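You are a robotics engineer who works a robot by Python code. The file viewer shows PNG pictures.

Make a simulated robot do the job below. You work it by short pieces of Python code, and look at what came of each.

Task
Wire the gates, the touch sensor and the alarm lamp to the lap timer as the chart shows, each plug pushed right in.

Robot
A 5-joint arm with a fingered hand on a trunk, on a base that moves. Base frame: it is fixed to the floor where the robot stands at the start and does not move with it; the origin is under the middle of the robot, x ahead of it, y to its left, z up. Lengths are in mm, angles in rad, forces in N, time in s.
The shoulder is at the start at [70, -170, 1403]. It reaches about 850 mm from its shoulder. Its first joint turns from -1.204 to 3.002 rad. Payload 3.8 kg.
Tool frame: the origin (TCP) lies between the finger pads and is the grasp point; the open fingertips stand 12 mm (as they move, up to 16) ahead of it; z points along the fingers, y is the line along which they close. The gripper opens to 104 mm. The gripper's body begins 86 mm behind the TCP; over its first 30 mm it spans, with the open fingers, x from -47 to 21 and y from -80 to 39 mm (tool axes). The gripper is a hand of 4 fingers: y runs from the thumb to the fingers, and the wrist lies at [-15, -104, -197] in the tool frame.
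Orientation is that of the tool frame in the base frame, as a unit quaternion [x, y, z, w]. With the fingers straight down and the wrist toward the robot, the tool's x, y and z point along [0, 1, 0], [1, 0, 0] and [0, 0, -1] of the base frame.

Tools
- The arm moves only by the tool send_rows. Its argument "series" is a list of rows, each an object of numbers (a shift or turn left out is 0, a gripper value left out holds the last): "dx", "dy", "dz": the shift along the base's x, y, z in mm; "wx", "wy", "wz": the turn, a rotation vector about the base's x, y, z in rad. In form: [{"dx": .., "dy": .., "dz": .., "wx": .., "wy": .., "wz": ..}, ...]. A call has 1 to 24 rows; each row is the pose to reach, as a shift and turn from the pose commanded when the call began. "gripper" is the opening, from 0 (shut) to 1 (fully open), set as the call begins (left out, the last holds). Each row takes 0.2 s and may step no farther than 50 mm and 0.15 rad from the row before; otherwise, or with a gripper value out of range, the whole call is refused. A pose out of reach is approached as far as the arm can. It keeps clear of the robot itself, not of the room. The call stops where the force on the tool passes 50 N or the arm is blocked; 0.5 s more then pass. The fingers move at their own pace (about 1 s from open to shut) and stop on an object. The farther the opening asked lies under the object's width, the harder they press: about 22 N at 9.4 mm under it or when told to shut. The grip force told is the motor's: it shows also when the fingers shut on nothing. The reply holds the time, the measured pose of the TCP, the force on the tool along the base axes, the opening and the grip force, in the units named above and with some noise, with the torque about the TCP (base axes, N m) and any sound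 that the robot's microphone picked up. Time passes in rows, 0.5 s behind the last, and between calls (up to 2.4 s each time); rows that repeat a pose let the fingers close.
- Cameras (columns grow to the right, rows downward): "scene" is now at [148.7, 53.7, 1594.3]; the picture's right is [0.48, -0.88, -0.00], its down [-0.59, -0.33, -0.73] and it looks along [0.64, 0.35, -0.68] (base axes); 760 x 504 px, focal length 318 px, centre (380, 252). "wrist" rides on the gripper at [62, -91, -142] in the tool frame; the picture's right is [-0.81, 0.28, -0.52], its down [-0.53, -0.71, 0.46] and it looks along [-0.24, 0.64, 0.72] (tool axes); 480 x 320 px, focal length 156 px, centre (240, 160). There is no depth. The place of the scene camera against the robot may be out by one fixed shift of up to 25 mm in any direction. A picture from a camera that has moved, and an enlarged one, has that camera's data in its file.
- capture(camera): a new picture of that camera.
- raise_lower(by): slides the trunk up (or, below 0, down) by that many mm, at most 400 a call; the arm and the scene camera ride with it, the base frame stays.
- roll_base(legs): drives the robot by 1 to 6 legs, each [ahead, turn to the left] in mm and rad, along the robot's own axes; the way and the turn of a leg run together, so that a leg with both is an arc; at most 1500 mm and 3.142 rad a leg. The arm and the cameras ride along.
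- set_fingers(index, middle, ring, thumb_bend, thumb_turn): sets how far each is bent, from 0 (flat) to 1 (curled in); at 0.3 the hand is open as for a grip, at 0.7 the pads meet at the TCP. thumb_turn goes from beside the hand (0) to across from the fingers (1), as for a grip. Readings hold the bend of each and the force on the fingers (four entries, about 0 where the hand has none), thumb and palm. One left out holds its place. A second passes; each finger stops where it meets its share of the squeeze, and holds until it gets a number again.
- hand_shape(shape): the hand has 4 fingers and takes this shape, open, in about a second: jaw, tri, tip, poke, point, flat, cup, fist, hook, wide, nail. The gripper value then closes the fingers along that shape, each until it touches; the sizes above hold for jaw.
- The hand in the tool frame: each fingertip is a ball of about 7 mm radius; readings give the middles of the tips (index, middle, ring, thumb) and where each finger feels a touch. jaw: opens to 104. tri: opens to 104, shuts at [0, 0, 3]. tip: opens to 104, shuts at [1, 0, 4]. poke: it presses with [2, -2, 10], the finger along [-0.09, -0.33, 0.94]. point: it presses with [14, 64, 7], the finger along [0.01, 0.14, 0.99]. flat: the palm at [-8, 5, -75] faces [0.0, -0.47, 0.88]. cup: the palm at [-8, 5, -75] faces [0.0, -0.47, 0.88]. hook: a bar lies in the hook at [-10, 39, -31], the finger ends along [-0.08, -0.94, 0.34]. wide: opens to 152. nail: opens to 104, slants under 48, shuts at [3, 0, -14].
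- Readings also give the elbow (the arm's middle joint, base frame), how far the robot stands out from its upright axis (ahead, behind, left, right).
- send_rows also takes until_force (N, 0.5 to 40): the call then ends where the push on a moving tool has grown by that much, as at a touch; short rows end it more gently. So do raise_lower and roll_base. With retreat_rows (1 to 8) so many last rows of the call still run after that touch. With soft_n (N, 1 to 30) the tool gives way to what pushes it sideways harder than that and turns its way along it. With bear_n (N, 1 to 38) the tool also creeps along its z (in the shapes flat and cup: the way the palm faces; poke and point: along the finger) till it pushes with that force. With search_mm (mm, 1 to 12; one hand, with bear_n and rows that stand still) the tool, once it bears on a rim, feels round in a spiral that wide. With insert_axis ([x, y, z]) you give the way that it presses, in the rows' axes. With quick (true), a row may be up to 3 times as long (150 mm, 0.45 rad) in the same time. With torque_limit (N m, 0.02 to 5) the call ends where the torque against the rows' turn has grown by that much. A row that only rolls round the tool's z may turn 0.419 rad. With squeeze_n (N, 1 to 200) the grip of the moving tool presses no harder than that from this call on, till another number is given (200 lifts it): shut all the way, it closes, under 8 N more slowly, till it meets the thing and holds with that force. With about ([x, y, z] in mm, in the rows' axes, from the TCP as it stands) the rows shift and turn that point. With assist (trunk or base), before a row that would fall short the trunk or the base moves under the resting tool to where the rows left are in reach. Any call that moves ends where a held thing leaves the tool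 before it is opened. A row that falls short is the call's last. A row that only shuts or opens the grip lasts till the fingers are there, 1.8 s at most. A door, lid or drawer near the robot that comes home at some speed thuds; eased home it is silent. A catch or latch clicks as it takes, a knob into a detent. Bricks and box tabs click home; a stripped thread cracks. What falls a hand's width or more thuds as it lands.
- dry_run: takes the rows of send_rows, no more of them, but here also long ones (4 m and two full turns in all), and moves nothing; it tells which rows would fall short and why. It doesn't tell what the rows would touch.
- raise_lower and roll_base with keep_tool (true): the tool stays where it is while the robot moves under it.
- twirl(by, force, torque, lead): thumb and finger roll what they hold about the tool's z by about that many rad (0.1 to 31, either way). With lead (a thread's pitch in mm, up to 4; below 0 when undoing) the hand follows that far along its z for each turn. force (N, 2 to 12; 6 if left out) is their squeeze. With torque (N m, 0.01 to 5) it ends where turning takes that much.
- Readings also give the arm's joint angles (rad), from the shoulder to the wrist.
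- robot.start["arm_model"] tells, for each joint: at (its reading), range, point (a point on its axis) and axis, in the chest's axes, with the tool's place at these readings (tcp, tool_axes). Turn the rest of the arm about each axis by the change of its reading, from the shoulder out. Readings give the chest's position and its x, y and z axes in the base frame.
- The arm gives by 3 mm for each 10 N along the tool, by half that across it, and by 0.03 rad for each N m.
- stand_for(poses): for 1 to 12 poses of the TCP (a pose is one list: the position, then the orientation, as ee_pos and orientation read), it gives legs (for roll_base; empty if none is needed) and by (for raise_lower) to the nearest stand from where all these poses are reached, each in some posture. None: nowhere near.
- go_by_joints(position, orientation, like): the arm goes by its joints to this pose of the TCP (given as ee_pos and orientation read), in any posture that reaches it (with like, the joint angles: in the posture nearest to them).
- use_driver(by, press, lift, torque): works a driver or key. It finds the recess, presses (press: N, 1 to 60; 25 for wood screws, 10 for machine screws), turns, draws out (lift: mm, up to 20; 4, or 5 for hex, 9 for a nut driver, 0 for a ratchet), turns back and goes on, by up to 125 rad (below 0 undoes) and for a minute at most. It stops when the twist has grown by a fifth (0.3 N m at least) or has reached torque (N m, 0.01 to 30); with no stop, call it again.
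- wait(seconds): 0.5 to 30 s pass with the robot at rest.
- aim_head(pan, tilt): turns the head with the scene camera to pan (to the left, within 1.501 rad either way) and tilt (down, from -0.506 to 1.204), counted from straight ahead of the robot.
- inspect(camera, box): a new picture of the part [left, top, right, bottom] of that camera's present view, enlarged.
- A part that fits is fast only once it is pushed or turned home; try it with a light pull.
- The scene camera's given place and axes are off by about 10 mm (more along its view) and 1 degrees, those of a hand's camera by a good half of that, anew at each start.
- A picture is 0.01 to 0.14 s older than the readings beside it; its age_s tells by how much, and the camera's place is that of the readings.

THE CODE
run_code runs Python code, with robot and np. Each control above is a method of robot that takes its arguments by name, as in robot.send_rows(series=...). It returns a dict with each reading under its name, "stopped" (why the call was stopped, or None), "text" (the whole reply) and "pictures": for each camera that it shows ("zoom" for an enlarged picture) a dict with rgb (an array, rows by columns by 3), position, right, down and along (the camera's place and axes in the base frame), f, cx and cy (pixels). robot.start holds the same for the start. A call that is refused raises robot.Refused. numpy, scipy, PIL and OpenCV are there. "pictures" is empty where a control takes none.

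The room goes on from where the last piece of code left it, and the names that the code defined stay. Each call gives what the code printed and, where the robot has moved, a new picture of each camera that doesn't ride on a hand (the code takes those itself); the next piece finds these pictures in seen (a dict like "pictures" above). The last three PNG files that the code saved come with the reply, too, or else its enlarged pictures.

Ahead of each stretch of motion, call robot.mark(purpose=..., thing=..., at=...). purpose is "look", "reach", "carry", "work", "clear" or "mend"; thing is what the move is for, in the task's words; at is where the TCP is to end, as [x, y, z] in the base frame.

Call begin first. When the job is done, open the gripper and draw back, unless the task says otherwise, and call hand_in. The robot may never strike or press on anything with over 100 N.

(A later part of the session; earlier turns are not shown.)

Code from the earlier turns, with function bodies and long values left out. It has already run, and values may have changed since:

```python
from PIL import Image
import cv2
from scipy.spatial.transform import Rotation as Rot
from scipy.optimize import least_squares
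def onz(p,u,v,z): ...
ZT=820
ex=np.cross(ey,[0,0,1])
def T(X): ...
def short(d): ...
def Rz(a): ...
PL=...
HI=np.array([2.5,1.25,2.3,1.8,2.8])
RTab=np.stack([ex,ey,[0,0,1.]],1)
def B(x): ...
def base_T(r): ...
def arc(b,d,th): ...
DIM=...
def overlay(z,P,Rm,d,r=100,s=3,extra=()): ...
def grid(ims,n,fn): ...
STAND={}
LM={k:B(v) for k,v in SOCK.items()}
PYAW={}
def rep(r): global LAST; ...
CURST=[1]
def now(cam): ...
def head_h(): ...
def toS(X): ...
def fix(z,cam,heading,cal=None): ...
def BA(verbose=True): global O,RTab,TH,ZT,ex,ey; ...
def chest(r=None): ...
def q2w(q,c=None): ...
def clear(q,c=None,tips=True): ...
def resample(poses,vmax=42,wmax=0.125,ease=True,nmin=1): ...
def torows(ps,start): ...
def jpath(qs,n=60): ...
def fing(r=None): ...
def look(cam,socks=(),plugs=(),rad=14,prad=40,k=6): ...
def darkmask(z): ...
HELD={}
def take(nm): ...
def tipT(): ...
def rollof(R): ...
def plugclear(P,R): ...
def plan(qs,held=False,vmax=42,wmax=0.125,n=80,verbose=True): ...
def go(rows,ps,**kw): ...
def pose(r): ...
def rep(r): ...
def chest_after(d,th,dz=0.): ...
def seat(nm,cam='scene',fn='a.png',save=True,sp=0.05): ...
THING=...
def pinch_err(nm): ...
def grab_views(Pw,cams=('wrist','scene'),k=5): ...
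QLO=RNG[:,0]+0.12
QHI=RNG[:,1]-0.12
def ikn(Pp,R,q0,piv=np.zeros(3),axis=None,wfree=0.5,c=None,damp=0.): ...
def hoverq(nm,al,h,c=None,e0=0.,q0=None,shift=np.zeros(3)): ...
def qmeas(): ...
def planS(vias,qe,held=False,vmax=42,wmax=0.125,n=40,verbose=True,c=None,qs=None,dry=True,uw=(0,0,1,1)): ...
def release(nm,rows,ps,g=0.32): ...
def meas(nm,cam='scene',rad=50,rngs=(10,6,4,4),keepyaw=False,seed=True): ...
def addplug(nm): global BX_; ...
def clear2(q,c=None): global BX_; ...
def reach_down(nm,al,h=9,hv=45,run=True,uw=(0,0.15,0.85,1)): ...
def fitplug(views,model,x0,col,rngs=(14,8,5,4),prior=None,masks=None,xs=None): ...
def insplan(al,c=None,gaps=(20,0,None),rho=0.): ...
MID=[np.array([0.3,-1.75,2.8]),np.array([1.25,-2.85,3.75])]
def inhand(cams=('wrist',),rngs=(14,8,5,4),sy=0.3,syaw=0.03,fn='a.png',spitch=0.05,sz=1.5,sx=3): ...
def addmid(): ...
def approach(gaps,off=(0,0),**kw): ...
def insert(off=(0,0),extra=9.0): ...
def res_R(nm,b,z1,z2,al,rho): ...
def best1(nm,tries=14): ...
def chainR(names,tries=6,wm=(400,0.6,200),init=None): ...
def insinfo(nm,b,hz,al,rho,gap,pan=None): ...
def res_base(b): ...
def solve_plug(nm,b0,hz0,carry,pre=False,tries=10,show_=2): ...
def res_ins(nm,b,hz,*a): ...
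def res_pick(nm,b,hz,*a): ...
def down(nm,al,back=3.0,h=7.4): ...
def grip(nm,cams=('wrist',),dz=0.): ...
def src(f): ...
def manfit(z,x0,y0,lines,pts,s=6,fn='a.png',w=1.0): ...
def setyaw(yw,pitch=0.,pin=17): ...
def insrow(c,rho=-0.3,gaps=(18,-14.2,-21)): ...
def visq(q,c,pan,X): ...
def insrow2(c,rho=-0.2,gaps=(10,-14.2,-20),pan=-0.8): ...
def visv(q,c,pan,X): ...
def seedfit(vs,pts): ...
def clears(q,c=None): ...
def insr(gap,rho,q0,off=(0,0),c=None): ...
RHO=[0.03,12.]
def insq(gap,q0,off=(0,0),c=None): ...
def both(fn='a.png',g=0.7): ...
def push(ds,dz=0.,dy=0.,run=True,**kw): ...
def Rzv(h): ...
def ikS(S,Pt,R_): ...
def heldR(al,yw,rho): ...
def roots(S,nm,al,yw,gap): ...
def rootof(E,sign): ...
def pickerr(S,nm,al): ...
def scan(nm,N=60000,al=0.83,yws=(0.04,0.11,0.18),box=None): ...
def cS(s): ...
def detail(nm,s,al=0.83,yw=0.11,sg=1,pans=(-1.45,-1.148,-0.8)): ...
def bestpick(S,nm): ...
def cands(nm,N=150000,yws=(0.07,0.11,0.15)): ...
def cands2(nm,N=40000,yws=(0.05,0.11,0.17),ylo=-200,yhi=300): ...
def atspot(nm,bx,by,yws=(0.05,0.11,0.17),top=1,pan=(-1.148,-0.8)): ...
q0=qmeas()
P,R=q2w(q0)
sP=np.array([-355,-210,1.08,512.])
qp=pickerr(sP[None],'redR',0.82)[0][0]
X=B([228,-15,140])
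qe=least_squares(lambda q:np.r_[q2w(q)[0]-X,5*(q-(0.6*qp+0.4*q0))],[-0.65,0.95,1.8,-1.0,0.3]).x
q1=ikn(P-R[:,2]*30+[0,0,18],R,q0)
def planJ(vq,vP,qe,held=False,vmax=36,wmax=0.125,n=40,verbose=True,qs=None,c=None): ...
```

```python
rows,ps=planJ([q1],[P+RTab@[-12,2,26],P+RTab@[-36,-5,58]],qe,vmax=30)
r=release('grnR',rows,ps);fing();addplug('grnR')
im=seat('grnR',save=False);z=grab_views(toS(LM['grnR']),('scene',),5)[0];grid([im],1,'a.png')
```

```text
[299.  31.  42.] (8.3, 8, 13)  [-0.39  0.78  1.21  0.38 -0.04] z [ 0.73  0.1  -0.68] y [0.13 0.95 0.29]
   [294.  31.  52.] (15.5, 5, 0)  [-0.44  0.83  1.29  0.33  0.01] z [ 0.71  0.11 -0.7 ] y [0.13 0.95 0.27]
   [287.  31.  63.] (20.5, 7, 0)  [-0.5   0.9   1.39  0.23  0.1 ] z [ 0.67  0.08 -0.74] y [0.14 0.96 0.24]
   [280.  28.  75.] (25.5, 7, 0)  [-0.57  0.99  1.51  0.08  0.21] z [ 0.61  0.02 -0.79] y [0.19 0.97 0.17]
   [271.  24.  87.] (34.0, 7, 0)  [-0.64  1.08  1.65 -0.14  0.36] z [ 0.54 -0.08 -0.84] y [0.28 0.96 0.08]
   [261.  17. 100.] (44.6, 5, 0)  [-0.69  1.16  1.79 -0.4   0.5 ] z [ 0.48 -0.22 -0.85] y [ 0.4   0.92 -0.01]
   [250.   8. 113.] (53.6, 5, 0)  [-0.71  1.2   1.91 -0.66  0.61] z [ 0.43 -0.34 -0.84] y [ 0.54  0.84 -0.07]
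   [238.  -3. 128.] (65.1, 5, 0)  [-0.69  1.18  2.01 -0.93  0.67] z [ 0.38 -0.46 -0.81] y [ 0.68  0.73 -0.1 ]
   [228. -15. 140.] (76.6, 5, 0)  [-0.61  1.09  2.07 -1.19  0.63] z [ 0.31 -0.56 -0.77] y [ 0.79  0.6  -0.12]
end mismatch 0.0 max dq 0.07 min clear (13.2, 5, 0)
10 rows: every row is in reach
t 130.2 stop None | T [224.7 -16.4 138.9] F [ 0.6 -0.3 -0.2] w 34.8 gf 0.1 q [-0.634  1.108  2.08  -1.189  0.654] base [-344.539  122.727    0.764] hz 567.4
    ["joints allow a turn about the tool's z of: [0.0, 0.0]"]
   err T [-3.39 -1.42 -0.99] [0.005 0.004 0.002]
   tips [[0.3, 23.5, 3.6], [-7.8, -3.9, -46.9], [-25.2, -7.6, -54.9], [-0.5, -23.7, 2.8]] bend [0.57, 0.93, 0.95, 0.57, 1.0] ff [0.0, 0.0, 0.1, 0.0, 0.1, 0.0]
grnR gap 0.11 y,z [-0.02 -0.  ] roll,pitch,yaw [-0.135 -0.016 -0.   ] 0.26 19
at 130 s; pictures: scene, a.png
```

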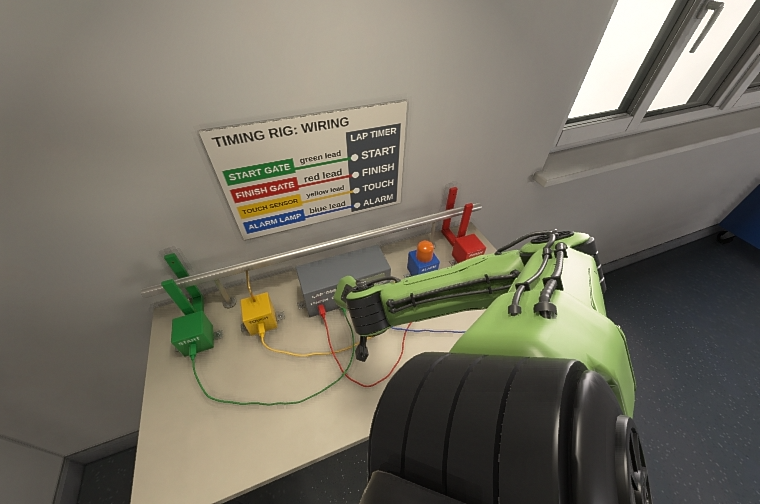

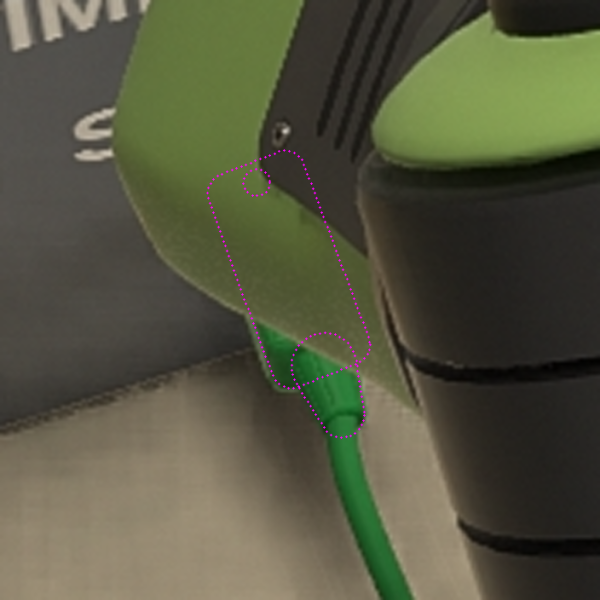

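```python
b0,hz0=base_T(LAST);tgt=np.array([-356,-210,1.07])
def path3(x): return arc(arc(arc(b0,-45,x[0]),x[1],0),-45,x[2])
x=least_squares(lambda x:(path3(x)-tgt)*[1,1,300],[0.85,-250,-0.5]).x;legs=[[-45,float(x[0])],[float(x[1]),0],[-45,float(x[2])]];print(legs,path3(x))
qn=qmeas();mn=[];b=b0.copy()
for d,th in legs:
    for u in np.linspace(0,1,8):
        bb=arc(b,d*u,th*u);c=cS([*bb,hz0]);mn.append((clear(qn,c),T(q2w(qn,c)[0]).round().tolist(),bb.round(2).tolist()))
    b=arc(b,d,th)
print(min(mn));print(mn[7],mn[-1])
if min(mn)[0][0]>40:
    robot.mark(purpose='reach',thing=THING['redR'],at=B([PL['redR'][0],PL['redR'][1],8]).tolist())
    r=rep(robot.roll_base(legs=legs));CURST[0]=7;STAND[7]=STAND[6].copy()
```

```text
[[-45, 0.8644246495757153], [-249.22260407644129, 0], [-45, -0.558113868593917]] [-356.   -210.      1.07]
((72.4, 5, 0), [233.0, 50.0, 139.0], [-348.9, 118.01, 0.89])
((116.9, 1, 12), [115.0, 425.0, 139.0], [-360.51, 82.14, 1.63]) ((86.2, 5, 0), [229.0, -171.0, 139.0], [-356.0, -210.0, 1.07])
t 136.2 stop None | T [ 228.8 -169.8  138.8] F [0.2 0.1 0.3] w 34.8 gf 0.0 q [-0.632  1.105  2.082 -1.192  0.649] base [-354.29  -214.374    1.078] hz 568.7
at 136 s; pictures: scene
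```

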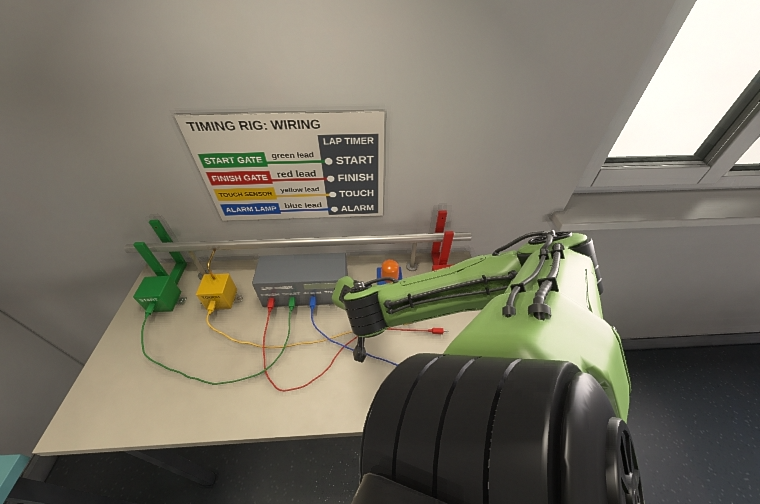

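```python
ims=look('scene',['yelR'],['redR']);BA(False);print(STAND[7])
ims+=[cv2.resize(seat(n,save=False),(360,360)) for n in ('grnR','redL','bluL')];grid(ims,3,'a.png')
b0,hz0=base_T(LAST)
for hz in (490,495,500,505,510): print(hz,[round(float(pickerr(np.array([[*b0,hz]]),'redR',al)[1][0]),3) for al in (0.8,0.83,0.86)])
```

```text
s24 yelR off px [-203.1   -4. ] [400.0, 203.0, 88.0, 91.0] REJECTED
s24 PredR1 [ 218.4 -358.     6.5] yaw -1.671 0.15 107
[-0.052  0.052  0.   ]
grnR gap -0.11 y,z [-0.2  -0.01] roll,pitch,yaw [-0.107 -0.027  0.006] 0.29 70
redL gap -0.43 y,z [-0.15 -0.01] roll,pitch,yaw [-0.06  -0.03   0.001] 0.37 70
bluL gap 0.45 y,z [-0.11 -0.  ] roll,pitch,yaw [-0.219 -0.049 -0.004] 0.32 67
490 [-0.056, -0.02, 0.016]
495 [-0.036, -0.001, 0.034]
500 [-0.017, 0.017, 0.052]
505 [0.002, 0.035, 0.07]
510 [0.02, 0.053, 0.087]
at 136 s; pictures: a.png
```

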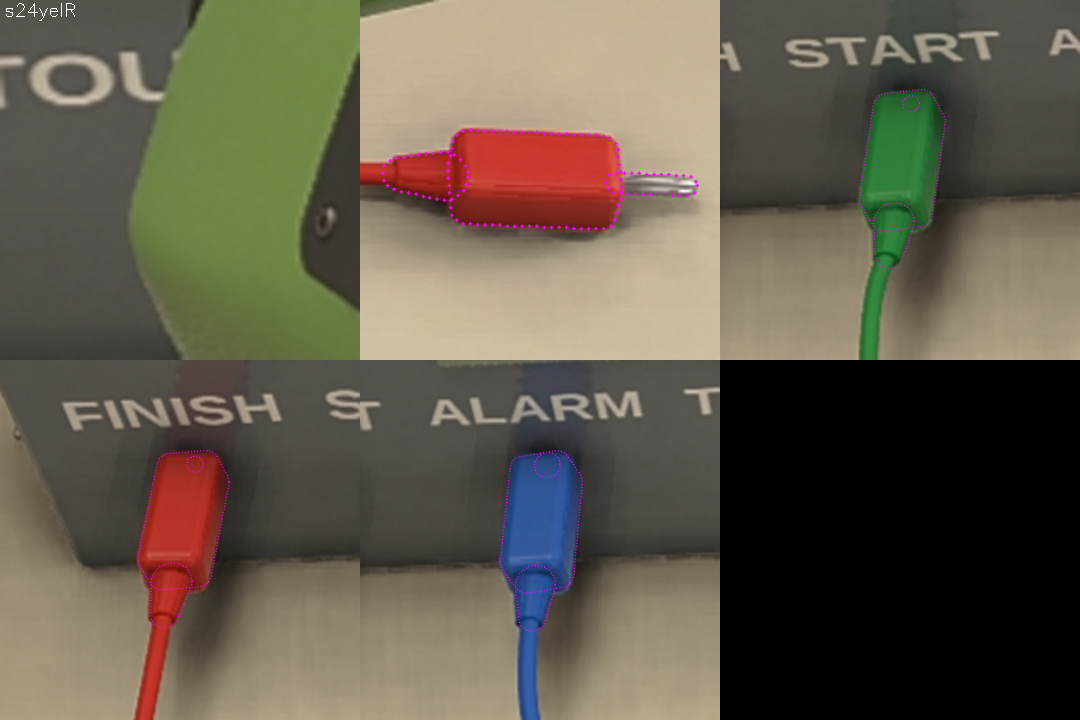

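```python
r=rep(robot.raise_lower(by=-72));fing()
im=meas('redR');Image.fromarray(im).save('a.png')
reach_down('redR',0.825,run=False)
```

```text
t 137.6 stop None | T [ 229.1 -170.3   67.6] F [-0.5  0.8 -0.3] w 34.8 gf 0.0 q [-0.634  1.107  2.084 -1.194  0.651] base [-355.835 -214.694    1.078] hz 495.8
   tips [[0.3, 23.5, 3.6], [-7.8, -3.9, -46.9], [-25.2, -7.6, -54.9], [-0.5, -23.7, 2.8]] bend [0.57, 0.93, 0.95, 0.57, 1.0] ff [0.0, 0.0, 0.0, 0.0, 0.0, 0.1]
redR scene T [ 305.8 -248.1    6.6] moved [ 87.3 110.    0.1] yaw -2.323 fit 0.83 5 NOT USED
hover turn [-0.014 -0.002  0.001] [-0.54  0.9   1.73 -1.73  1.15]
   [ 229. -170.   68.] (54.1, 5, 11)  [-0.63  1.1   2.08 -1.19  0.64] z [ 0.47 -0.44 -0.77] y [ 0.57  0.82 -0.12]
   [ 227. -214.   66.] (52.6, 5, 11)  [-0.83  1.29  2.09 -1.2   0.96] z [ 0.42 -0.49 -0.76] y [ 0.64  0.76 -0.14]
   [ 225. -252.   64.] (50.1, 5, 11)  [-0.95  1.37  2.09 -1.27  1.18] z [ 0.37 -0.55 -0.75] y [ 0.73  0.67 -0.13]
   [ 223. -283.   60.] (46.5, 5, 11)  [-0.93  1.29  2.07 -1.37  1.21] z [ 0.32 -0.61 -0.73] y [ 0.83  0.55 -0.1 ]
   [ 222. -309.   54.] (41.5, 5, 11)  [-0.85  1.18  2.02 -1.48  1.18] z [ 0.24 -0.67 -0.7 ] y [ 0.91  0.4  -0.07]
   [ 221. -329.   47.] (35.1, 5, 11)  [-0.76  1.07  1.95 -1.58  1.16] z [ 0.15 -0.72 -0.68] y [ 0.97  0.24 -0.04]
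   [ 220. -342.   39.] (27.1, 9, 11)  [-0.67  1.    1.87 -1.67  1.15] z [ 0.06 -0.74 -0.67] y [ 1.    0.09 -0.01]
   [ 220. -350.   29.] (17.2, 9, 11)  [-0.59  0.94  1.79 -1.72  1.15] z [-0.02 -0.75 -0.67] y [ 1.   -0.03  0.  ]
   [ 220. -352.   20.] (8.3, 9, 11)  [-0.54  0.9   1.73 -1.73  1.15] z [-0.07 -0.74 -0.67] y [ 0.99 -0.1   0.  ]
end mismatch 0.0 path err 0.01 max dq 0.07 min clear (8.3, 9, 11)
11 rows: every row is in reach
at 138 s; pictures: scene, a.png
```

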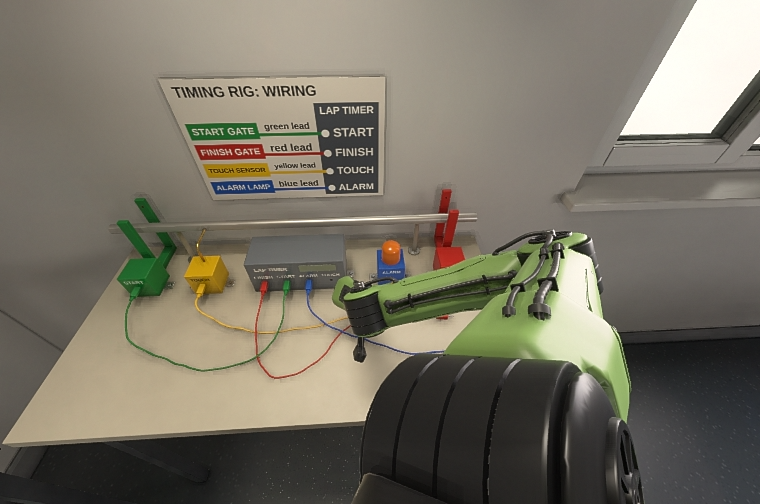

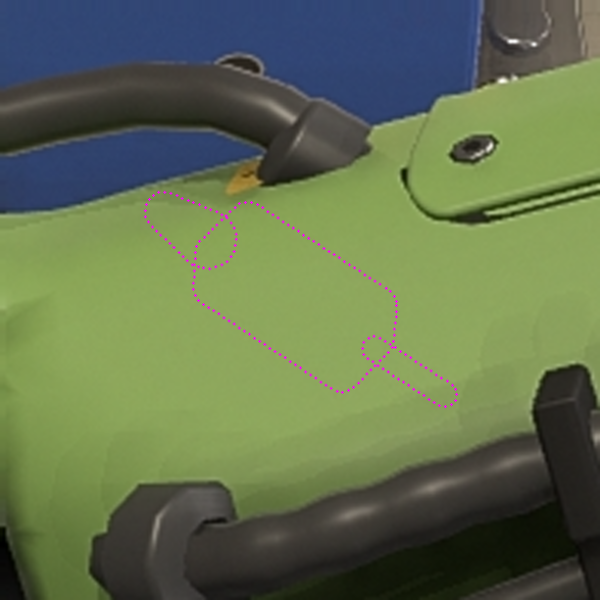

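```python
def reachJ(nm,al,h=9,hv=40,run=True,vq=()):
    qh,Ph,Rh=hoverq(nm,al,h);rows,ps=planJ(list(vq),[Ph+[0,0,hv]],qh,vmax=33,verbose=not run)
    if run: robot.mark(purpose='reach',thing=THING[nm],at=(Ph-[0,0,h]).tolist());r=go(rows,ps,until_force=None) if False else go(rows,ps);fing()
    return rows,ps
qh,Ph,Rh=hoverq('redR',0.825,12);rows,ps=planJ([qh],[Ph+[0,0,40]],qh,vmax=33)
```

```text
hover turn [-0.021 -0.003  0.002] [-0.54  0.91  1.74 -1.75  1.15]
   [ 229. -170.   68.] (54.1, 5, 11)  [-0.63  1.1   2.08 -1.19  0.64] z [ 0.47 -0.44 -0.77] y [ 0.57  0.82 -0.12]
   [ 227. -214.   66.] (52.5, 5, 11)  [-0.64  1.08  2.07 -1.39  0.8 ] z [ 0.35 -0.56 -0.75] y [ 0.76  0.64 -0.12]
   [ 225. -252.   63.] (50.1, 5, 11)  [-0.63  1.05  2.04 -1.53  0.91] z [ 0.25 -0.64 -0.72] y [ 0.89  0.45 -0.09]
   [ 223. -283.   59.] (46.6, 5, 11)  [-0.61  1.02  1.99 -1.64  1.  ] z [ 0.16 -0.7  -0.7 ] y [ 0.96  0.28 -0.06]
   [ 222. -309.   54.] (41.9, 5, 11)  [-0.6   0.99  1.93 -1.71  1.06] z [ 0.08 -0.73 -0.68] y [ 0.99  0.14 -0.03]
   [ 221. -329.   47.] (35.6, 9, 11)  [-0.58  0.96  1.87 -1.76  1.11] z [ 0.02 -0.75 -0.66] y [ 1.    0.03 -0.01]
   [ 220. -342.   40.] (27.8, 9, 11)  [-0.56  0.94  1.81 -1.77  1.14] z [-0.03 -0.75 -0.66] y [ 1.   -0.04  0.01]
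   [ 220. -350.   31.] (19.0, 9, 11)  [-0.55  0.92  1.77 -1.76  1.15] z [-0.06 -0.75 -0.66] y [ 1.   -0.09  0.01]
   [ 220. -352.   23.] (11.3, 9, 11)  [-0.54  0.91  1.74 -1.75  1.15] z [-0.07 -0.74 -0.66] y [ 0.99 -0.1   0.01]
end mismatch 0.0 max dq 0.04 min clear (11.3, 9, 11)
11 rows: every row is in reach
at 138 s; pictures: scene
```

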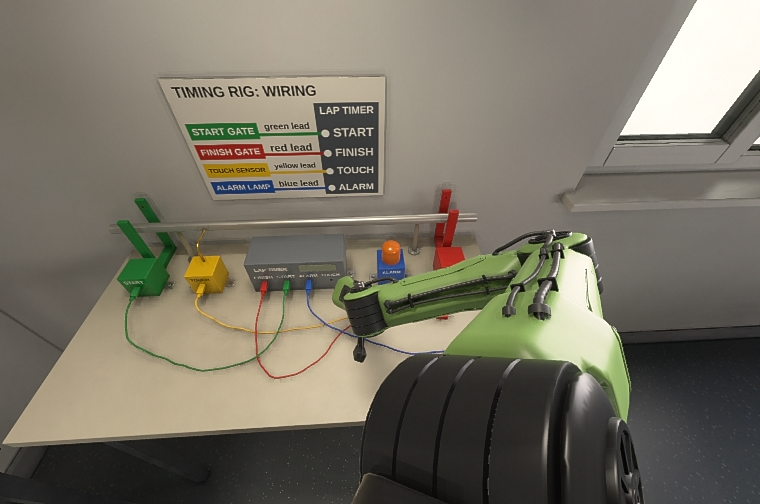

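```python
robot.mark(purpose='reach',thing=THING['redR'],at=(Ph-[0,0,12]).tolist());r=go(rows,ps);fing();pinch_err('redR')
k='PredR1';ims=[]
for cam in ('wrist','scene'):
    z=grab_views(toS(LM[k]),(cam,),4 if cam=='wrist' else 6)[0];Rp=Rz(PYAW[k]);z2=dict(z,rgb=(255*(z['rgb']/255.)**0.7).astype(np.uint8))
    ims.append(cv2.resize(overlay(z2,toS(LM[k])+Rp[:,0]*14.55,Rp,DIM['red'],r=150,s=3),(900,900)))
grid(ims,2,'a.png')
```

```text
t 140.3 stop None | T [ 220.4 -352.3   23.1] F [0.1 0.3 0.4] w 34.6 gf 0.1 q [-0.546  0.909  1.747 -1.747  1.159] base [-355.441 -214.538    1.078] hz 495.8
    ["joints allow a turn about the tool's z of: [0.0, 0.0]"]
   err T [ 0.88 -0.34 -0.29] [ 0.003 -0.004  0.001]
   tips [[0.3, 23.5, 3.6], [-7.8, -3.9, -46.9], [-25.2, -7.6, -54.9], [-0.5, -23.7, 2.8]] bend [0.57, 0.93, 0.95, 0.57, 1.0] ff [0.0, 0.0, 0.1, 0.0, 0.0, 0.1]
   pinch in plug frame [-2.77  0.92 13.8 ] pinch line [-0.002  1.     0.01 ]
at 140 s; pictures: scene, a.png
```

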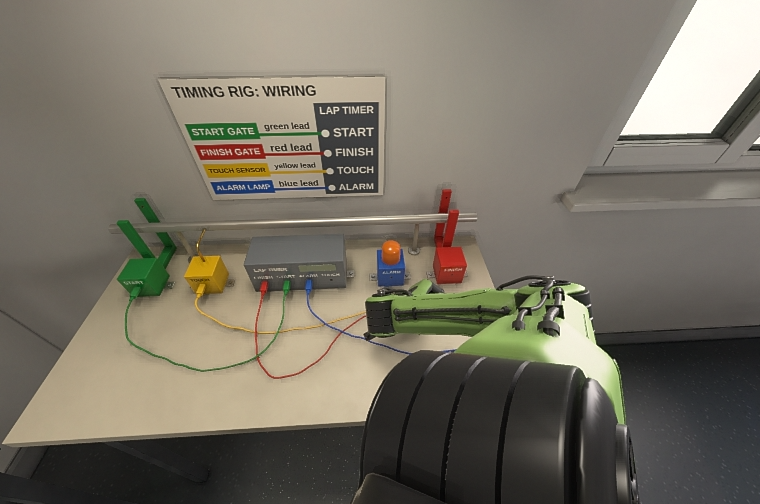

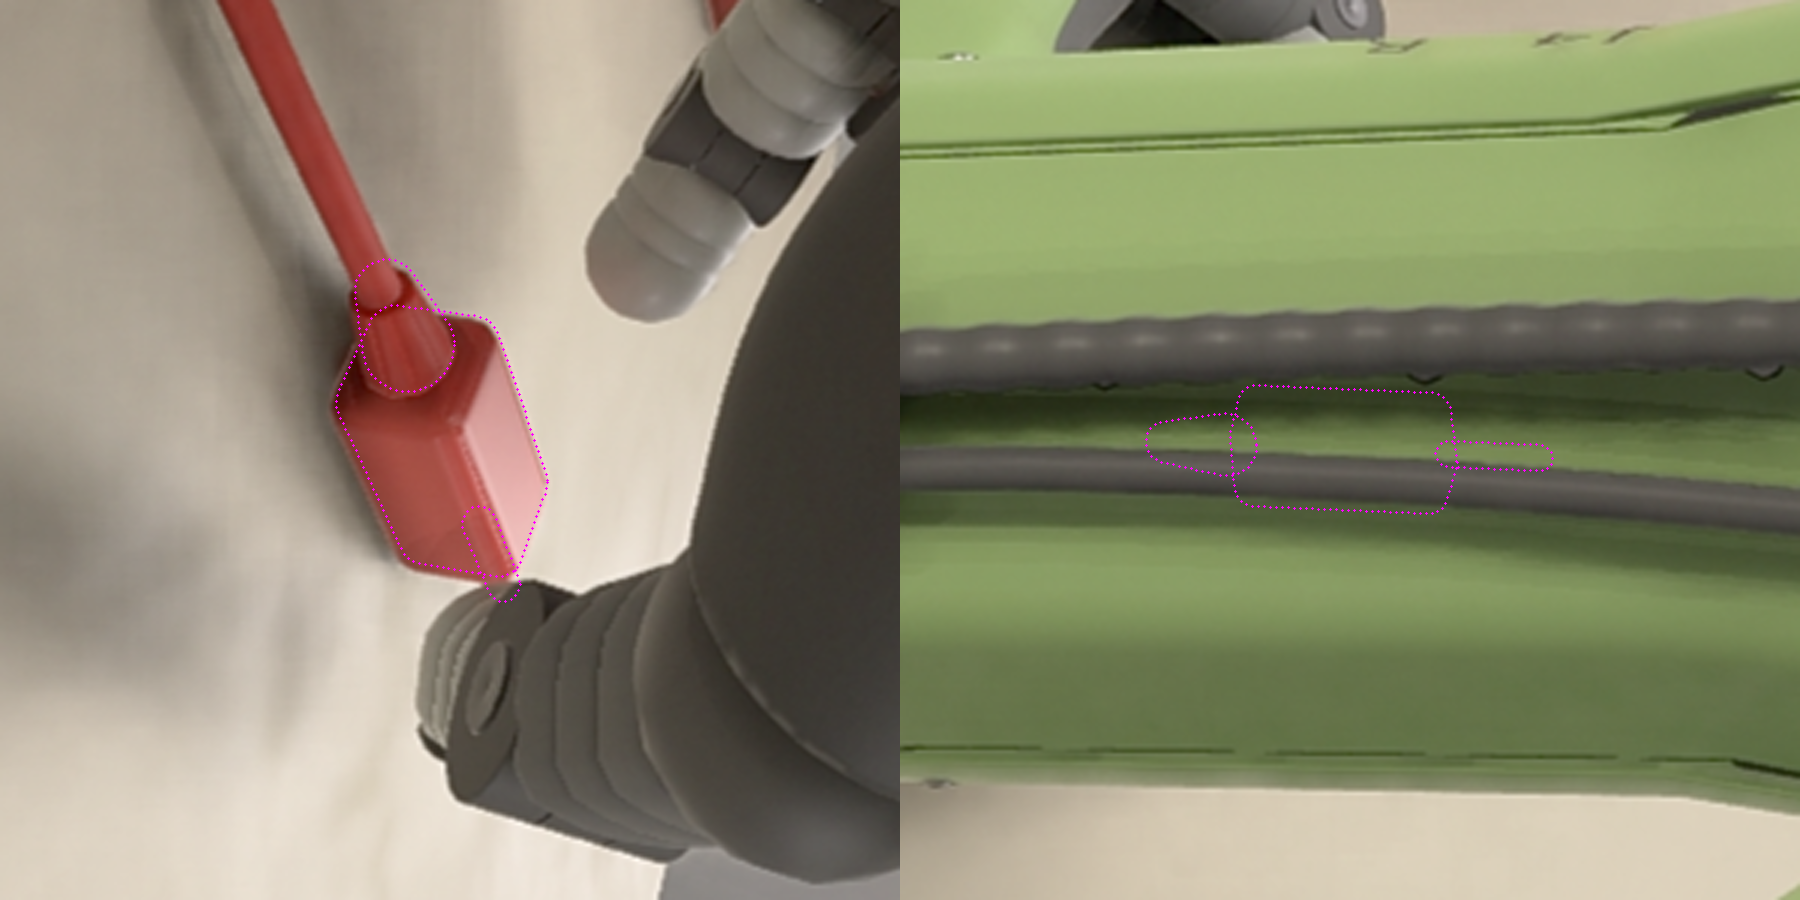

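```python
def cp_(H): return {k:(v.copy() if hasattr(v,'copy') else v) for k,v in H.items()}
def turnH(yw=0.,pt=0.):
    Rl=HELD['R']@Rot.from_rotvec([0,pt,yw]).as_matrix();HELD['P']=HELD['P']-HELD['R'][:,0]*19+Rl[:,0]*19;HELD['R']=Rl
def inhand2(cams=('wrist',),starts=((0,0),(0.08,0),(0.16,0),(0.08,-0.06),(0.08,0.06)),sx=1.0,sz=1.0,sy=0.8,syaw=0.08,spitch=0.06,rngs=(8,6,4,4),fn='a.png'):
    p,R=pose(LAST);col=HELD['col'];d=DIM[col];P0,R0_=HELD['P'].copy(),HELD['R'].copy();mid=np.mean(MID[-3:],0)
    vs=grab_views(p+R@(P0-R0_[:,0]*(14 if col!='yel' else 10)),cams);vs=[dict(z,rgb=(255*(z['rgb']/255.)**0.8).astype(np.uint8)) for z in vs]
    def loc(x): Rl=R0_@Rot.from_rotvec(x[3:6]).as_matrix();return P0-R0_[:,0]*19+R0_@x[:3]+Rl[:,0]*19,Rl
    def model(x,i): Pl,Rl=loc(x);return p+R@Pl+(x[6:9] if cams[i]=='scene' and len(cams)>1 else 0),R@Rl,d
    def prior(x):
        Pl,Rl=loc(x);return np.r_[(mid-Pl)@Rl[:,1]/sy,x[0]/sx,x[2]/sz,x[3]/0.15,x[4]/spitch,x[5]/syaw,x[6:9]/0.6]*1.5
    res=[]
    for yw,pt in starts:
        x0=np.zeros(9);x0[4:6]=pt,yw;x0[1]=(mid-P0)@R0_[:,1];x,m,n=fitplug(vs,model,x0,col,rngs,prior=prior,masks=[darkmask(z) for z in vs]);res.append(((m+0.2)/max(n,1)**1.5,x,m,n));print('   ',x[:6].round(2),round(m,2),n)
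    _,x,m,n=min(res,key=lambda a:a[0]);mods=[model(x,i) for i in range(len(vs))];HELD['P'],HELD['R']=loc(x);Pw,Rw,_=mods[0];tip=Pw+Rw[:,0]*d['Lp']
    print('inhand dx',x[:3].round(2),x[3:6].round(3),(RTab.T@x[6:]).round(1),'fit',round(m,2),n,'| pinch in plug',((mid-HELD['P'])@HELD['R']).round(1),'axis tool',HELD['R'][:,0].round(3),'axis T',(RTab.T@Rw[:,0]).round(3))
    ims=[cv2.resize(overlay(z,*md,r=min(158,int(42*z['f']/((Pw-z['position'])@z['along']))),s=3,extra=[toS(LM[HELD['sock']])]),(800,800),interpolation=cv2.INTER_AREA) for z,md in zip(vs,mods)];grid(ims,len(ims),fn);return vs
def grip2(nm):
    r=rep(robot.send_rows(series=[{'dz':0.}]*4,gripper=0.0));fing();pinch_err(nm);take(nm);MID.clear();addmid();return inhand2()
down('redR',0.825,back=4.5);vs=grip2('redR')
```

```text
t 141.5 stop None | T [ 219.3 -351.1    9. ] F [ 0.5  0.3 -0.1] w 34.6 gf 0.0 q [-0.536  0.888  1.716 -1.702  1.159] base [-355.52  -214.721    1.078] hz 495.8
    ["joints allow a turn about the tool's z of: [0.0, 0.0]"]
   err T [-0.36 -0.47 -1.25] [-0.001  0.001  0.003]
   tips [[0.3, 23.5, 3.6], [-7.8, -3.9, -46.9], [-25.2, -7.6, -54.9], [-0.5, -23.7, 2.8]] bend [0.57, 0.93, 0.95, 0.57, 1.0] ff [0.0, 0.0, 0.0, 0.0, 0.0, 0.0]
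   pinch in plug frame [-3.99 -0.3  -0.34] pinch line [-0.002  1.    -0.004]
t 144.0 stop None | T [ 219.4 -351.1    9. ] F [ 0.4 -0.5  0.1] w 11.1 gf 9.5 q [-0.536  0.888  1.716 -1.702  1.159] base [-355.481 -214.629    1.078] hz 495.8
    ['mean force: [0.28, -0.18, 0.97]', 'touch: [[0.6, 5.8, 4.0], -, -, [-0.2, -8.8, 3.2]]', "joints allow a turn about the tool's z of: [0.0, 0.0]"]
   tips [[1.7, 9.8, 4.6], [-7.8, -3.9, -56.9], [-25.0, -5.7, -63.6], [-0.5, -13.4, 2.5]] bend [0.67, 0.99, 1.0, 0.65, 1.0] ff [8.8, 0.0, 0.0, 0.0, 8.8, 0.1]
   pinch in plug frame [-3.99 -0.26 -0.35] pinch line [-0.003  1.    -0.004]
    [-0.36 -1.78 -0.74  0.02  0.01  0.01] 0.24 63
    [ 0.07 -1.73 -0.73  0.01 -0.03 -0.02] 0.22 69
    [-0.29 -1.41 -0.68 -0.02 -0.03  0.08] 0.29 46
    [-0.   -1.5  -0.84 -0.04 -0.02  0.03] 0.47 59
    [-0.25 -1.77 -0.73  0.02 -0.01  0.  ] 0.22 62
inhand dx [ 0.07 -1.73 -0.73] [ 0.006 -0.029 -0.022] [0. 0. 0.] fit 0.22 69 | pinch in plug [-19.5   0.2   0.4] axis tool [-0.706 -0.025  0.707] axis T [-0.125 -0.992  0.028]
at 144 s; pictures: scene, a.png
```

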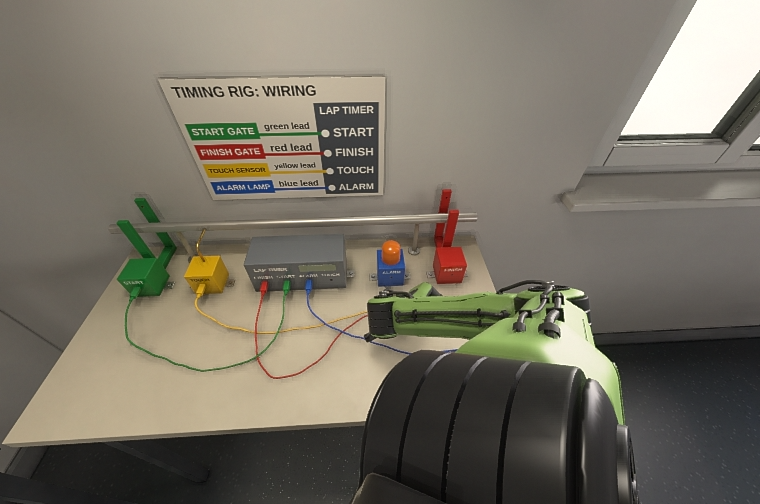

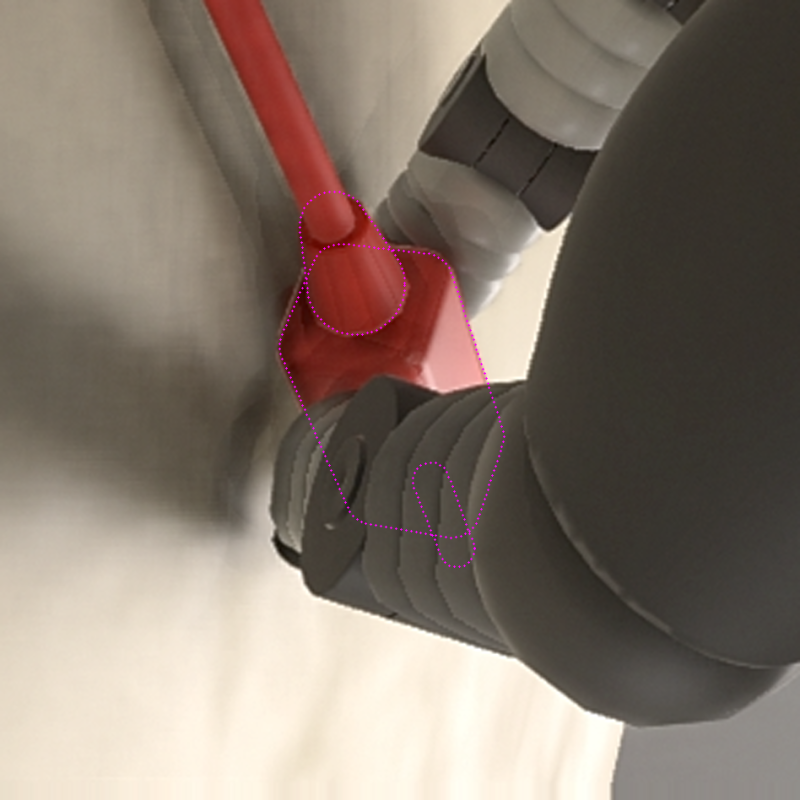

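```python
z=fix(now('scene')[0],'scene',head_h())
pts=[(257,330),(258,350),(263,368),(277,378),(295,375),(315,360),(335,338),(350,324),(365,315)];W=np.array([T(onz(z,u,v,ZT+2)) for u,v in pts]);W=np.vstack([[280,84,40],W,[212,-250,2],[222,-331,6]]);print(W.round(),np.linalg.norm(np.diff(W,axis=0),axis=1).sum(),QLO,QHI)
b0,hz0=base_T(LAST);HI0=HI.copy();HI[1]=1.35
for h in (0.70,0.75,0.8,0.85,0.9,0.95):
  for hz in (496,526,556):
    s=np.array([b0[0],b0[1],h,hz]);r=[[round(float(rootof(roots(s[None],'redR',0.8,yw,g)[0],1)[0]),2) for g in (10,-17)] for yw in (-0.02,0.06,0.14)];d=detail('redR',s,0.8,0.05)
    print(h,hz,r,d[1],d[2][2] if d[2] else None)
HI[:]=HI0
```

```text
[[ 280.   84.   40.]
 [ 207.   92.    2.]
 [ 155.   79.    2.]
 [ 111.   59.    2.]
 [  87.   25.    2.]
 [  92.  -13.    2.]
 [ 123.  -53.    2.]
 [ 175.  -96.    2.]
 [ 211. -131.    2.]
 [ 235. -168.    2.]
 [ 212. -250.    2.]
 [ 222. -331.    6.]] 643.2760811957838 [-1.032 -0.281  0.35  -1.887 -2.882] [2.847 2.446 2.393 1.887 2.882]
0.7 496 [[nan, -0.08], [-0.35, -0.16], [-0.35, -0.19]] (-0.35, [-0.78, 1.31, 1.71, -0.27, 0.03], (-4.8, 2)) (11.0, 9, 4)
0.7 526 [[0.0, nan], [-0.13, nan], [-0.2, 0.08]] (-0.12, [-0.67, 1.12, 1.51, 0.05, -0.03], (-7.7, 2)) None
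0.7 556 [[nan, nan], [nan, nan], [0.08, nan]] None None
0.75 496 [[nan, nan], [nan, -0.38], [-0.5, -0.38]] None None
0.75 526 [[-0.32, -0.01], [-0.35, -0.16], [-0.38, -0.22]] (-0.35, [-0.75, 1.19, 1.62, -0.21, -0.06], (-2.7, 2)) (11.0, 9, 4)
0.75 556 [[nan, nan], [-0.14, nan], [-0.24, 0.06]] (-0.12, [-0.65, 1.03, 1.4, 0.12, -0.09], (-5.7, 2)) None
0.8 496 [[nan, nan], [nan, nan], [-0.61, -0.52]] None None
0.8 526 [[-0.48, -0.34], [-0.5, -0.37], [-0.53, -0.4]] (-0.5, [-0.81, 1.23, 1.67, -0.38, -0.06], (0.2, 2)) (11.0, 9, 4)
0.8 556 [[-0.29, nan], [-0.36, -0.15], [-0.44, -0.25]] (-0.35, [-0.72, 1.08, 1.51, -0.16, -0.14], (-0.4, 2)) (11.0, 9, 4)
0.85 496 [[nan, nan], [nan, nan], [nan, nan]] None None
0.85 526 [[-0.61, -0.5], [-0.61, -0.51], [-0.64, -0.53]] (-0.61, [-0.87, 1.26, 1.69, -0.5, -0.05], (-7.8, 0)) (10.9, 9, 4)
0.85 556 [[-0.46, -0.29], [-0.51, -0.37], [-0.59, -0.43]] (-0.5, [-0.77, 1.1, 1.57, -0.34, -0.16], (2.7, 2)) (11.0, 9, 4)
0.9 496 [[nan, nan], [nan, nan], [nan, nan]] None None
0.9 526 [[nan, nan], [-0.71, -0.63], [-0.74, -0.64]] (-0.7, [-0.93, 1.28, 1.71, -0.59, -0.02], (-13.0, 0)) (10.9, 9, 4)
0.9 556 [[-0.58, -0.47], [-0.63, -0.51], [-0.74, -0.57]] (-0.62, [-0.81, 1.12, 1.59, -0.46, -0.16], (-6.0, 0)) (10.9, 9, 4)
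0.95 496 [[nan, nan], [nan, nan], [nan, nan]] None None
0.95 526 [[nan, nan], [nan, -0.71], [nan, -0.73]] None (10.8, 9, 4)
0.95 556 [[-0.68, -0.58], [-0.72, -0.62], [nan, -0.69]] (-0.71, [-0.85, 1.12, 1.6, -0.56, -0.16], (-10.7, 0)) (10.9, 9, 4)
at 144 s; pictures: none, as the robot has not moved
```

```python
robot.mark(purpose='carry',thing=THING['redR'],at=(toS(LM['redR'])-ex*22).tolist())
r=rep(robot.raise_lower(by=55));fing();addmid();vs=inhand2()
c2=chest_after(0,-0.24,0);a=HELD['R'][:,0];c0=chest()
for X_ in ([255,-400,60],[265,-410,55]):
  for rho in (-0.6,-0.5,-0.4):
    X=B(X_);s=least_squares(lambda q:(lambda P,R:np.r_[P+R@tipT()-X,100*(R@a)[2],100*(rollof(R)-rho)])(*q2w(q,c2)),[-0.8,1.1,1.7,-0.5,-0.2]);qv=s.x;P,R=q2w(qv,c2);tip=P+R@tipT();aw=R@a
    print(rho,qv.round(2),(RTab.T@aw).round(3),[visq(qv,c2,pan,tip) for pan in (-1.148,-0.8)],[visq(qv,c2,pan,tip-14*aw) for pan in (-1.148,-0.8)],'now at',T(q2w(qv)[0]).round(),clear(qv),plugclear(*q2w(qv)))
```

```text
t 145.2 stop None | T [ 219.7 -351.4   63.8] F [-0.2  0.5  0.8] w 10.8 gf 10.1 q [-0.534  0.887  1.712 -1.7    1.157] base [-356.307 -214.272    1.078] hz 551.7
    ['touch: [[0.8, 6.1, 4.0], -, -, [-0.2, -8.0, 2.3]]']
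   tips [[0.5, 10.9, 3.8], [-8.2, -3.5, -58.0], [-24.7, -4.5, -64.8], [-0.5, -13.4, 2.5]] bend [0.67, 1.0, 1.0, 0.65, 1.0] ff [8.0, 0.0, 0.0, 0.1, 8.1, 0.0]
    [-0.3   0.45 -0.32  0.01  0.04  0.04] 0.28 63
    [-0.26  0.21 -0.1   0.05  0.    0.02] 0.37 68
    [-0.08  0.6  -0.17 -0.02 -0.03  0.08] 0.5 47
    [ 0.    0.43 -0.13 -0.07 -0.03  0.05] 0.33 50
    [-0.13  0.34 -0.24  0.03  0.02  0.02] 0.23 64
inhand dx [-0.13  0.34 -0.24] [0.025 0.017 0.015] [0. 0. 0.] fit 0.23 64 | pinch in plug [-19.3   0.1   1. ] axis tool [-0.694 -0.009  0.72 ] axis T [-0.112 -0.994  0.012]
-0.6 [-0.88  1.19  1.85 -0.71  0.  ] [ 0.983 -0.181  0.   ] [(-18.0, 0), (-15.3, 0)] [(-26.8, 0), (-23.3, 0)] now at [ 246. -248.   62.] (42.2, 4, 11) 39.5
-0.5 [-0.81  1.13  1.86 -0.79  0.13] [ 0.934 -0.357 -0.   ] [(-21.2, 0), (-21.1, 0)] [(-30.2, 0), (-29.3, 0)] now at [ 246. -242.   62.] (43.9, 5, 11) 39.5
-0.4 [-0.7   1.04  1.85 -0.93  0.23] [ 0.823 -0.568 -0.   ] [(-18.0, 0), (-21.6, 0)] [(-26.5, 0), (-30.4, 0)] now at [ 249. -234.   62.] (45.4, 5, 11) 39.5
-0.6 [-0.88  1.19  1.8  -0.65 -0.  ] [ 0.985 -0.17   0.   ] [(-18.2, 0), (-14.8, 0)] [(-26.7, 0), (-22.4, 0)] now at [ 258. -256.   57.] (37.1, 4, 11) 27.5
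-0.5 [-0.82  1.14  1.8  -0.72  0.13] [ 0.938 -0.346 -0.   ] [(-22.4, 0), (-21.3, 0)] [(-31.2, 0), (-29.1, 0)] now at [ 258. -250.   57.] (38.9, 5, 11) 27.5
-0.4 [-0.71  1.06  1.8  -0.86  0.24] [ 0.835 -0.55  -0.   ] [(-20.7, 0), (-23.6, 0)] [(-29.3, 0), (-32.4, 0)] now at [ 261. -242.   57.] (40.3, 5, 11) 27.5
at 145 s; pictures: scene, a.png
```

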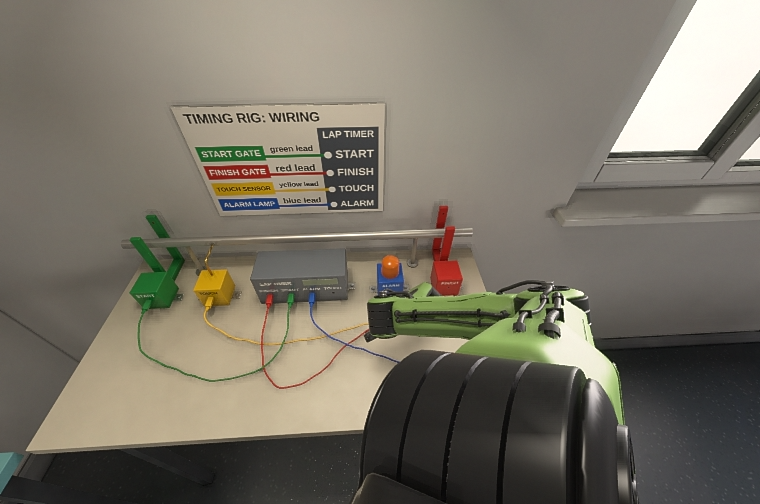

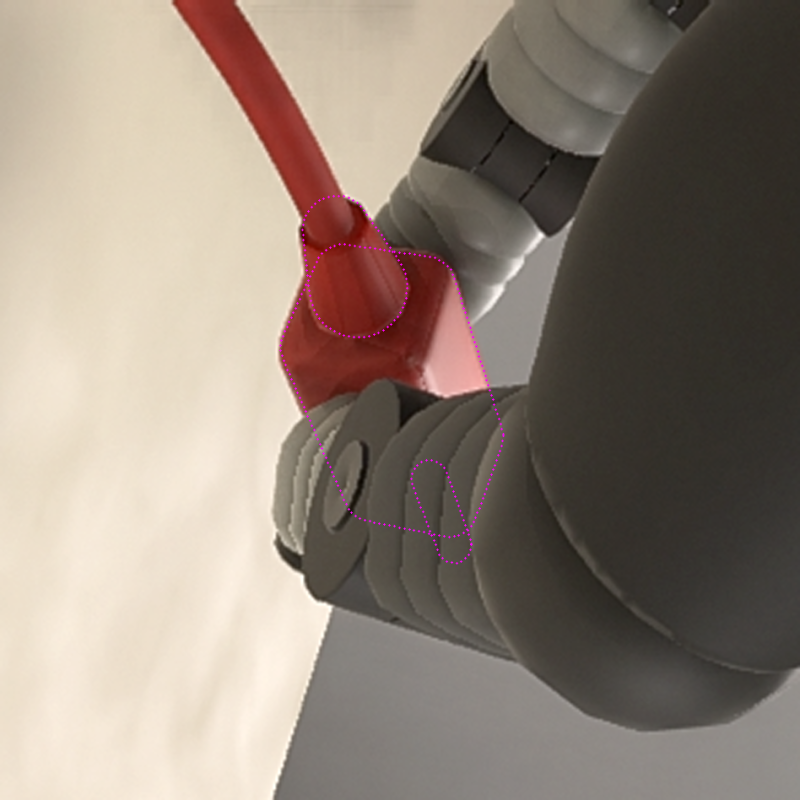

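```python
RHO[:]=[-0.4,4.]
for th in (-0.23,-0.25,-0.27):
    c2=chest_after(0,th,0);q=np.array([-0.77,1.1,1.57,-0.34,-0.16]);print(th)
    for g in (-22,-14,0,12,25,40,60):
        q=insq(g,q,c=c2);P,R=q2w(q,c2);aw=R@a;tip=P+R@tipT();print('   ',g,q.round(2),'roll',round(rollof(R),2),(RTab.T@aw)[1:].round(3),[visq(q,c2,pan,tip) for pan in (-1.148,-0.8)],[visq(q,c2,pan,tip-14*aw) for pan in (-1.148,-0.8)],clear(q,c2),'now',T(q2w(q)[0]).round())
```

```text
-0.23
    -22 [-0.72  1.13  1.34  0.07 -0.05] roll -0.29 [-0.  0.] [(-6.7, 2), (-6.6, 2)] [(-15.2, 2), (-13.7, 2)] (1.5, 9, 4) now [ 331. -241.   43.]
    -14 [-0.75  1.14  1.41 -0.03 -0.07] roll -0.35 [-0.  0.] [(-4.8, 2), (-4.6, 2)] [(-13.5, 2), (-14.4, 2)] (9.5, 9, 4) now [ 323. -243.   42.]
    0 [-0.79  1.16  1.5  -0.17 -0.09] roll -0.43 [-0. -0.] [(-2.4, 2), (-1.9, 2)] [(-12.1, 2), (-11.7, 2)] (23.5, 9, 4) now [ 310. -246.   42.]
    12 [-0.82  1.16  1.56 -0.26 -0.12] roll -0.49 [-0. -0.] [(-0.7, 0), (0.3, 2)] [(-9.9, 2), (-9.5, 2)] (24.0, 5, 11) now [ 298. -248.   42.]
    25 [-0.84  1.16  1.62 -0.35 -0.15] roll -0.54 [-0. -0.] [(-4.5, 0), (1.6, 0)] [(-10.9, 0), (-7.1, 2)] (23.3, 5, 11) now [ 285. -251.   42.]
    40 [-0.85  1.15  1.68 -0.45 -0.18] roll -0.6 [-0. -0.] [(-7.3, 0), (-1.7, 0)] [(-14.7, 0), (-8.8, 0)] (22.2, 4, 11) now [ 271. -254.   42.]
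    60 [-0.86  1.11  1.76 -0.57 -0.25] roll -0.67 [-0. -0.] [(-8.5, 0), (-4.0, 0)] [(-17.3, 0), (-12.3, 0)] (19.8, 4, 11) now [ 251. -259.   41.]
-0.25
    -22 [-0.68  1.09  1.28  0.2  -0.05] roll -0.18 [-0.  0.] [(-8.0, 2), (-8.6, 2)] [(-13.2, 2), (-13.1, 2)] (1.5, 9, 4) now [ 332. -227.   43.]
    -14 [-0.72  1.12  1.36  0.07 -0.07] roll -0.27 [-0.  0.] [(-6.1, 2), (-6.1, 2)] [(-13.8, 2), (-15.2, 2)] (9.5, 9, 4) now [ 324. -229.   43.]
    0 [-0.76  1.14  1.47 -0.09 -0.09] roll -0.37 [0. 0.] [(-3.4, 2), (-2.9, 2)] [(-13.2, 2), (-12.3, 2)] (23.5, 9, 4) now [ 310. -232.   42.]
    12 [-0.79  1.15  1.54 -0.2  -0.12] roll -0.44 [-0. -0.] [(-1.1, 2), (-0.6, 2)] [(-10.9, 2), (-10.4, 2)] (24.9, 5, 11) now [ 299. -235.   42.]
    25 [-0.82  1.15  1.61 -0.3  -0.15] roll -0.5 [-0. -0.] [(-0.1, 0), (1.9, 2)] [(-8.6, 2), (-8.1, 2)] (24.0, 5, 11) now [ 286. -238.   42.]
    40 [-0.84  1.14  1.67 -0.4  -0.18] roll -0.55 [-0. -0.] [(-4.0, 0), (2.0, 0)] [(-10.8, 0), (-5.4, 2)] (23.1, 5, 11) now [ 271. -242.   42.]
    60 [-0.85  1.11  1.75 -0.53 -0.25] roll -0.63 [-0. -0.] [(-6.5, 0), (-1.4, 0)] [(-14.8, 0), (-9.2, 0)] (21.3, 4, 11) now [ 252. -247.   42.]
-0.27
    -22 [-0.59  1.03  1.14  0.43 -0.02] roll -0.0 [-0.005  0.001] [(-12.0, 2), (-12.6, 2)] [(-9.7, 2), (-8.9, 2)] (1.5, 9, 4) now [ 332. -214.   43.]
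    -14 [-0.67  1.08  1.3   0.21 -0.05] roll -0.16 [-0.001  0.   ] [(-8.5, 2), (-7.9, 2)] [(-11.7, 2), (-13.9, 2)] (9.5, 9, 4) now [ 324. -216.   43.]
    0 [-0.73  1.12  1.43  0.   -0.09] roll -0.29 [-0.  0.] [(-4.6, 2), (-4.3, 2)] [(-14.4, 2), (-12.6, 2)] (23.5, 9, 4) now [ 311. -219.   43.]
    12 [-0.77  1.13  1.52 -0.12 -0.12] roll -0.37 [0. 0.] [(-2.1, 2), (-1.6, 2)] [(-12.0, 2), (-11.0, 2)] (25.8, 5, 11) now [ 299. -222.   42.]
    25 [-0.8   1.14  1.59 -0.23 -0.15] roll -0.44 [-0. -0.] [(0.3, 2), (1.0, 2)] [(-9.5, 2), (-8.9, 2)] (24.8, 5, 11) now [ 286. -226.   42.]
    40 [-0.82  1.13  1.66 -0.35 -0.18] roll -0.51 [-0. -0.] [(0.1, 0), (3.7, 2)] [(-6.9, 2), (-6.2, 2)] (23.8, 5, 11) now [ 272. -229.   42.]
    60 [-0.84  1.11  1.74 -0.48 -0.24] roll -0.58 [-0. -0.] [(-3.8, 0), (1.9, 0)] [(-11.5, 0), (-5.5, 0)] (22.8, 5, 11) now [ 253. -235.   42.]
at 145 s; pictures: none, as the robot has not moved
```

```python
c2=chest_after(0,-0.25,0);qv=insq(65,np.array([-0.85,1.11,1.75,-0.53,-0.25]),off=(0,16),c=c2);Pv,Rv=q2w(qv);print(qv.round(2),T(Pv).round())
P,R=pose(LAST);rows,ps=planJ([],[(P+Pv)/2-ex*22+[0,0,10]],qv,held=True)
```

```text
[-0.9   1.18  1.83 -0.63 -0.2 ] [ 247. -248.   57.]
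   [ 220. -351.   64.] (51.9, 9, 11) 53.7 [-0.53  0.88  1.7  -1.69  1.15] z [-0.08 -0.72 -0.69] y [ 0.99 -0.1  -0.01]
   [ 218. -338.   65.] (52.0, 5, 11) 55.1 [-0.58  0.91  1.77 -1.6   0.98] z [ 0.   -0.75 -0.66] y [ 0.99  0.11 -0.12]
   [ 218. -325.   66.] (51.2, 5, 11) 56.0 [-0.62  0.93  1.82 -1.5   0.8 ] z [ 0.11 -0.77 -0.63] y [ 0.92  0.32 -0.24]
   [ 220. -312.   66.] (49.9, 5, 11) 56.3 [-0.67  0.96  1.86 -1.39  0.62] z [ 0.23 -0.77 -0.6 ] y [ 0.79  0.51 -0.34]
   [ 223. -298.   66.] (48.1, 5, 11) 56.0 [-0.71  0.99  1.89 -1.26  0.43] z [ 0.37 -0.73 -0.57] y [ 0.62  0.65 -0.43]
   [ 227. -285.   64.] (45.5, 4, 11) 55.1 [-0.75  1.03  1.9  -1.13  0.25] z [ 0.51 -0.66 -0.55] y [ 0.42  0.75 -0.51]
   [ 233. -272.   62.] (41.6, 4, 11) 53.6 [-0.8   1.07  1.89 -0.98  0.07] z [ 0.64 -0.54 -0.54] y [ 0.2   0.8  -0.57]
   [ 240. -258.   60.] (37.9, 4, 11) 44.8 [-0.86  1.13  1.87 -0.8  -0.08] z [ 0.75 -0.39 -0.54] y [-0.03  0.79 -0.61]
   [ 247. -248.   57.] (34.9, 4, 11) 38.4 [-0.9   1.18  1.83 -0.63 -0.2 ] z [ 0.8  -0.24 -0.54] y [-0.2   0.75 -0.63]
end mismatch 0.0 max dq 0.04 min clear (34.9, 4, 11)
18 rows: every row is in reach
at 145 s; pictures: scene
```

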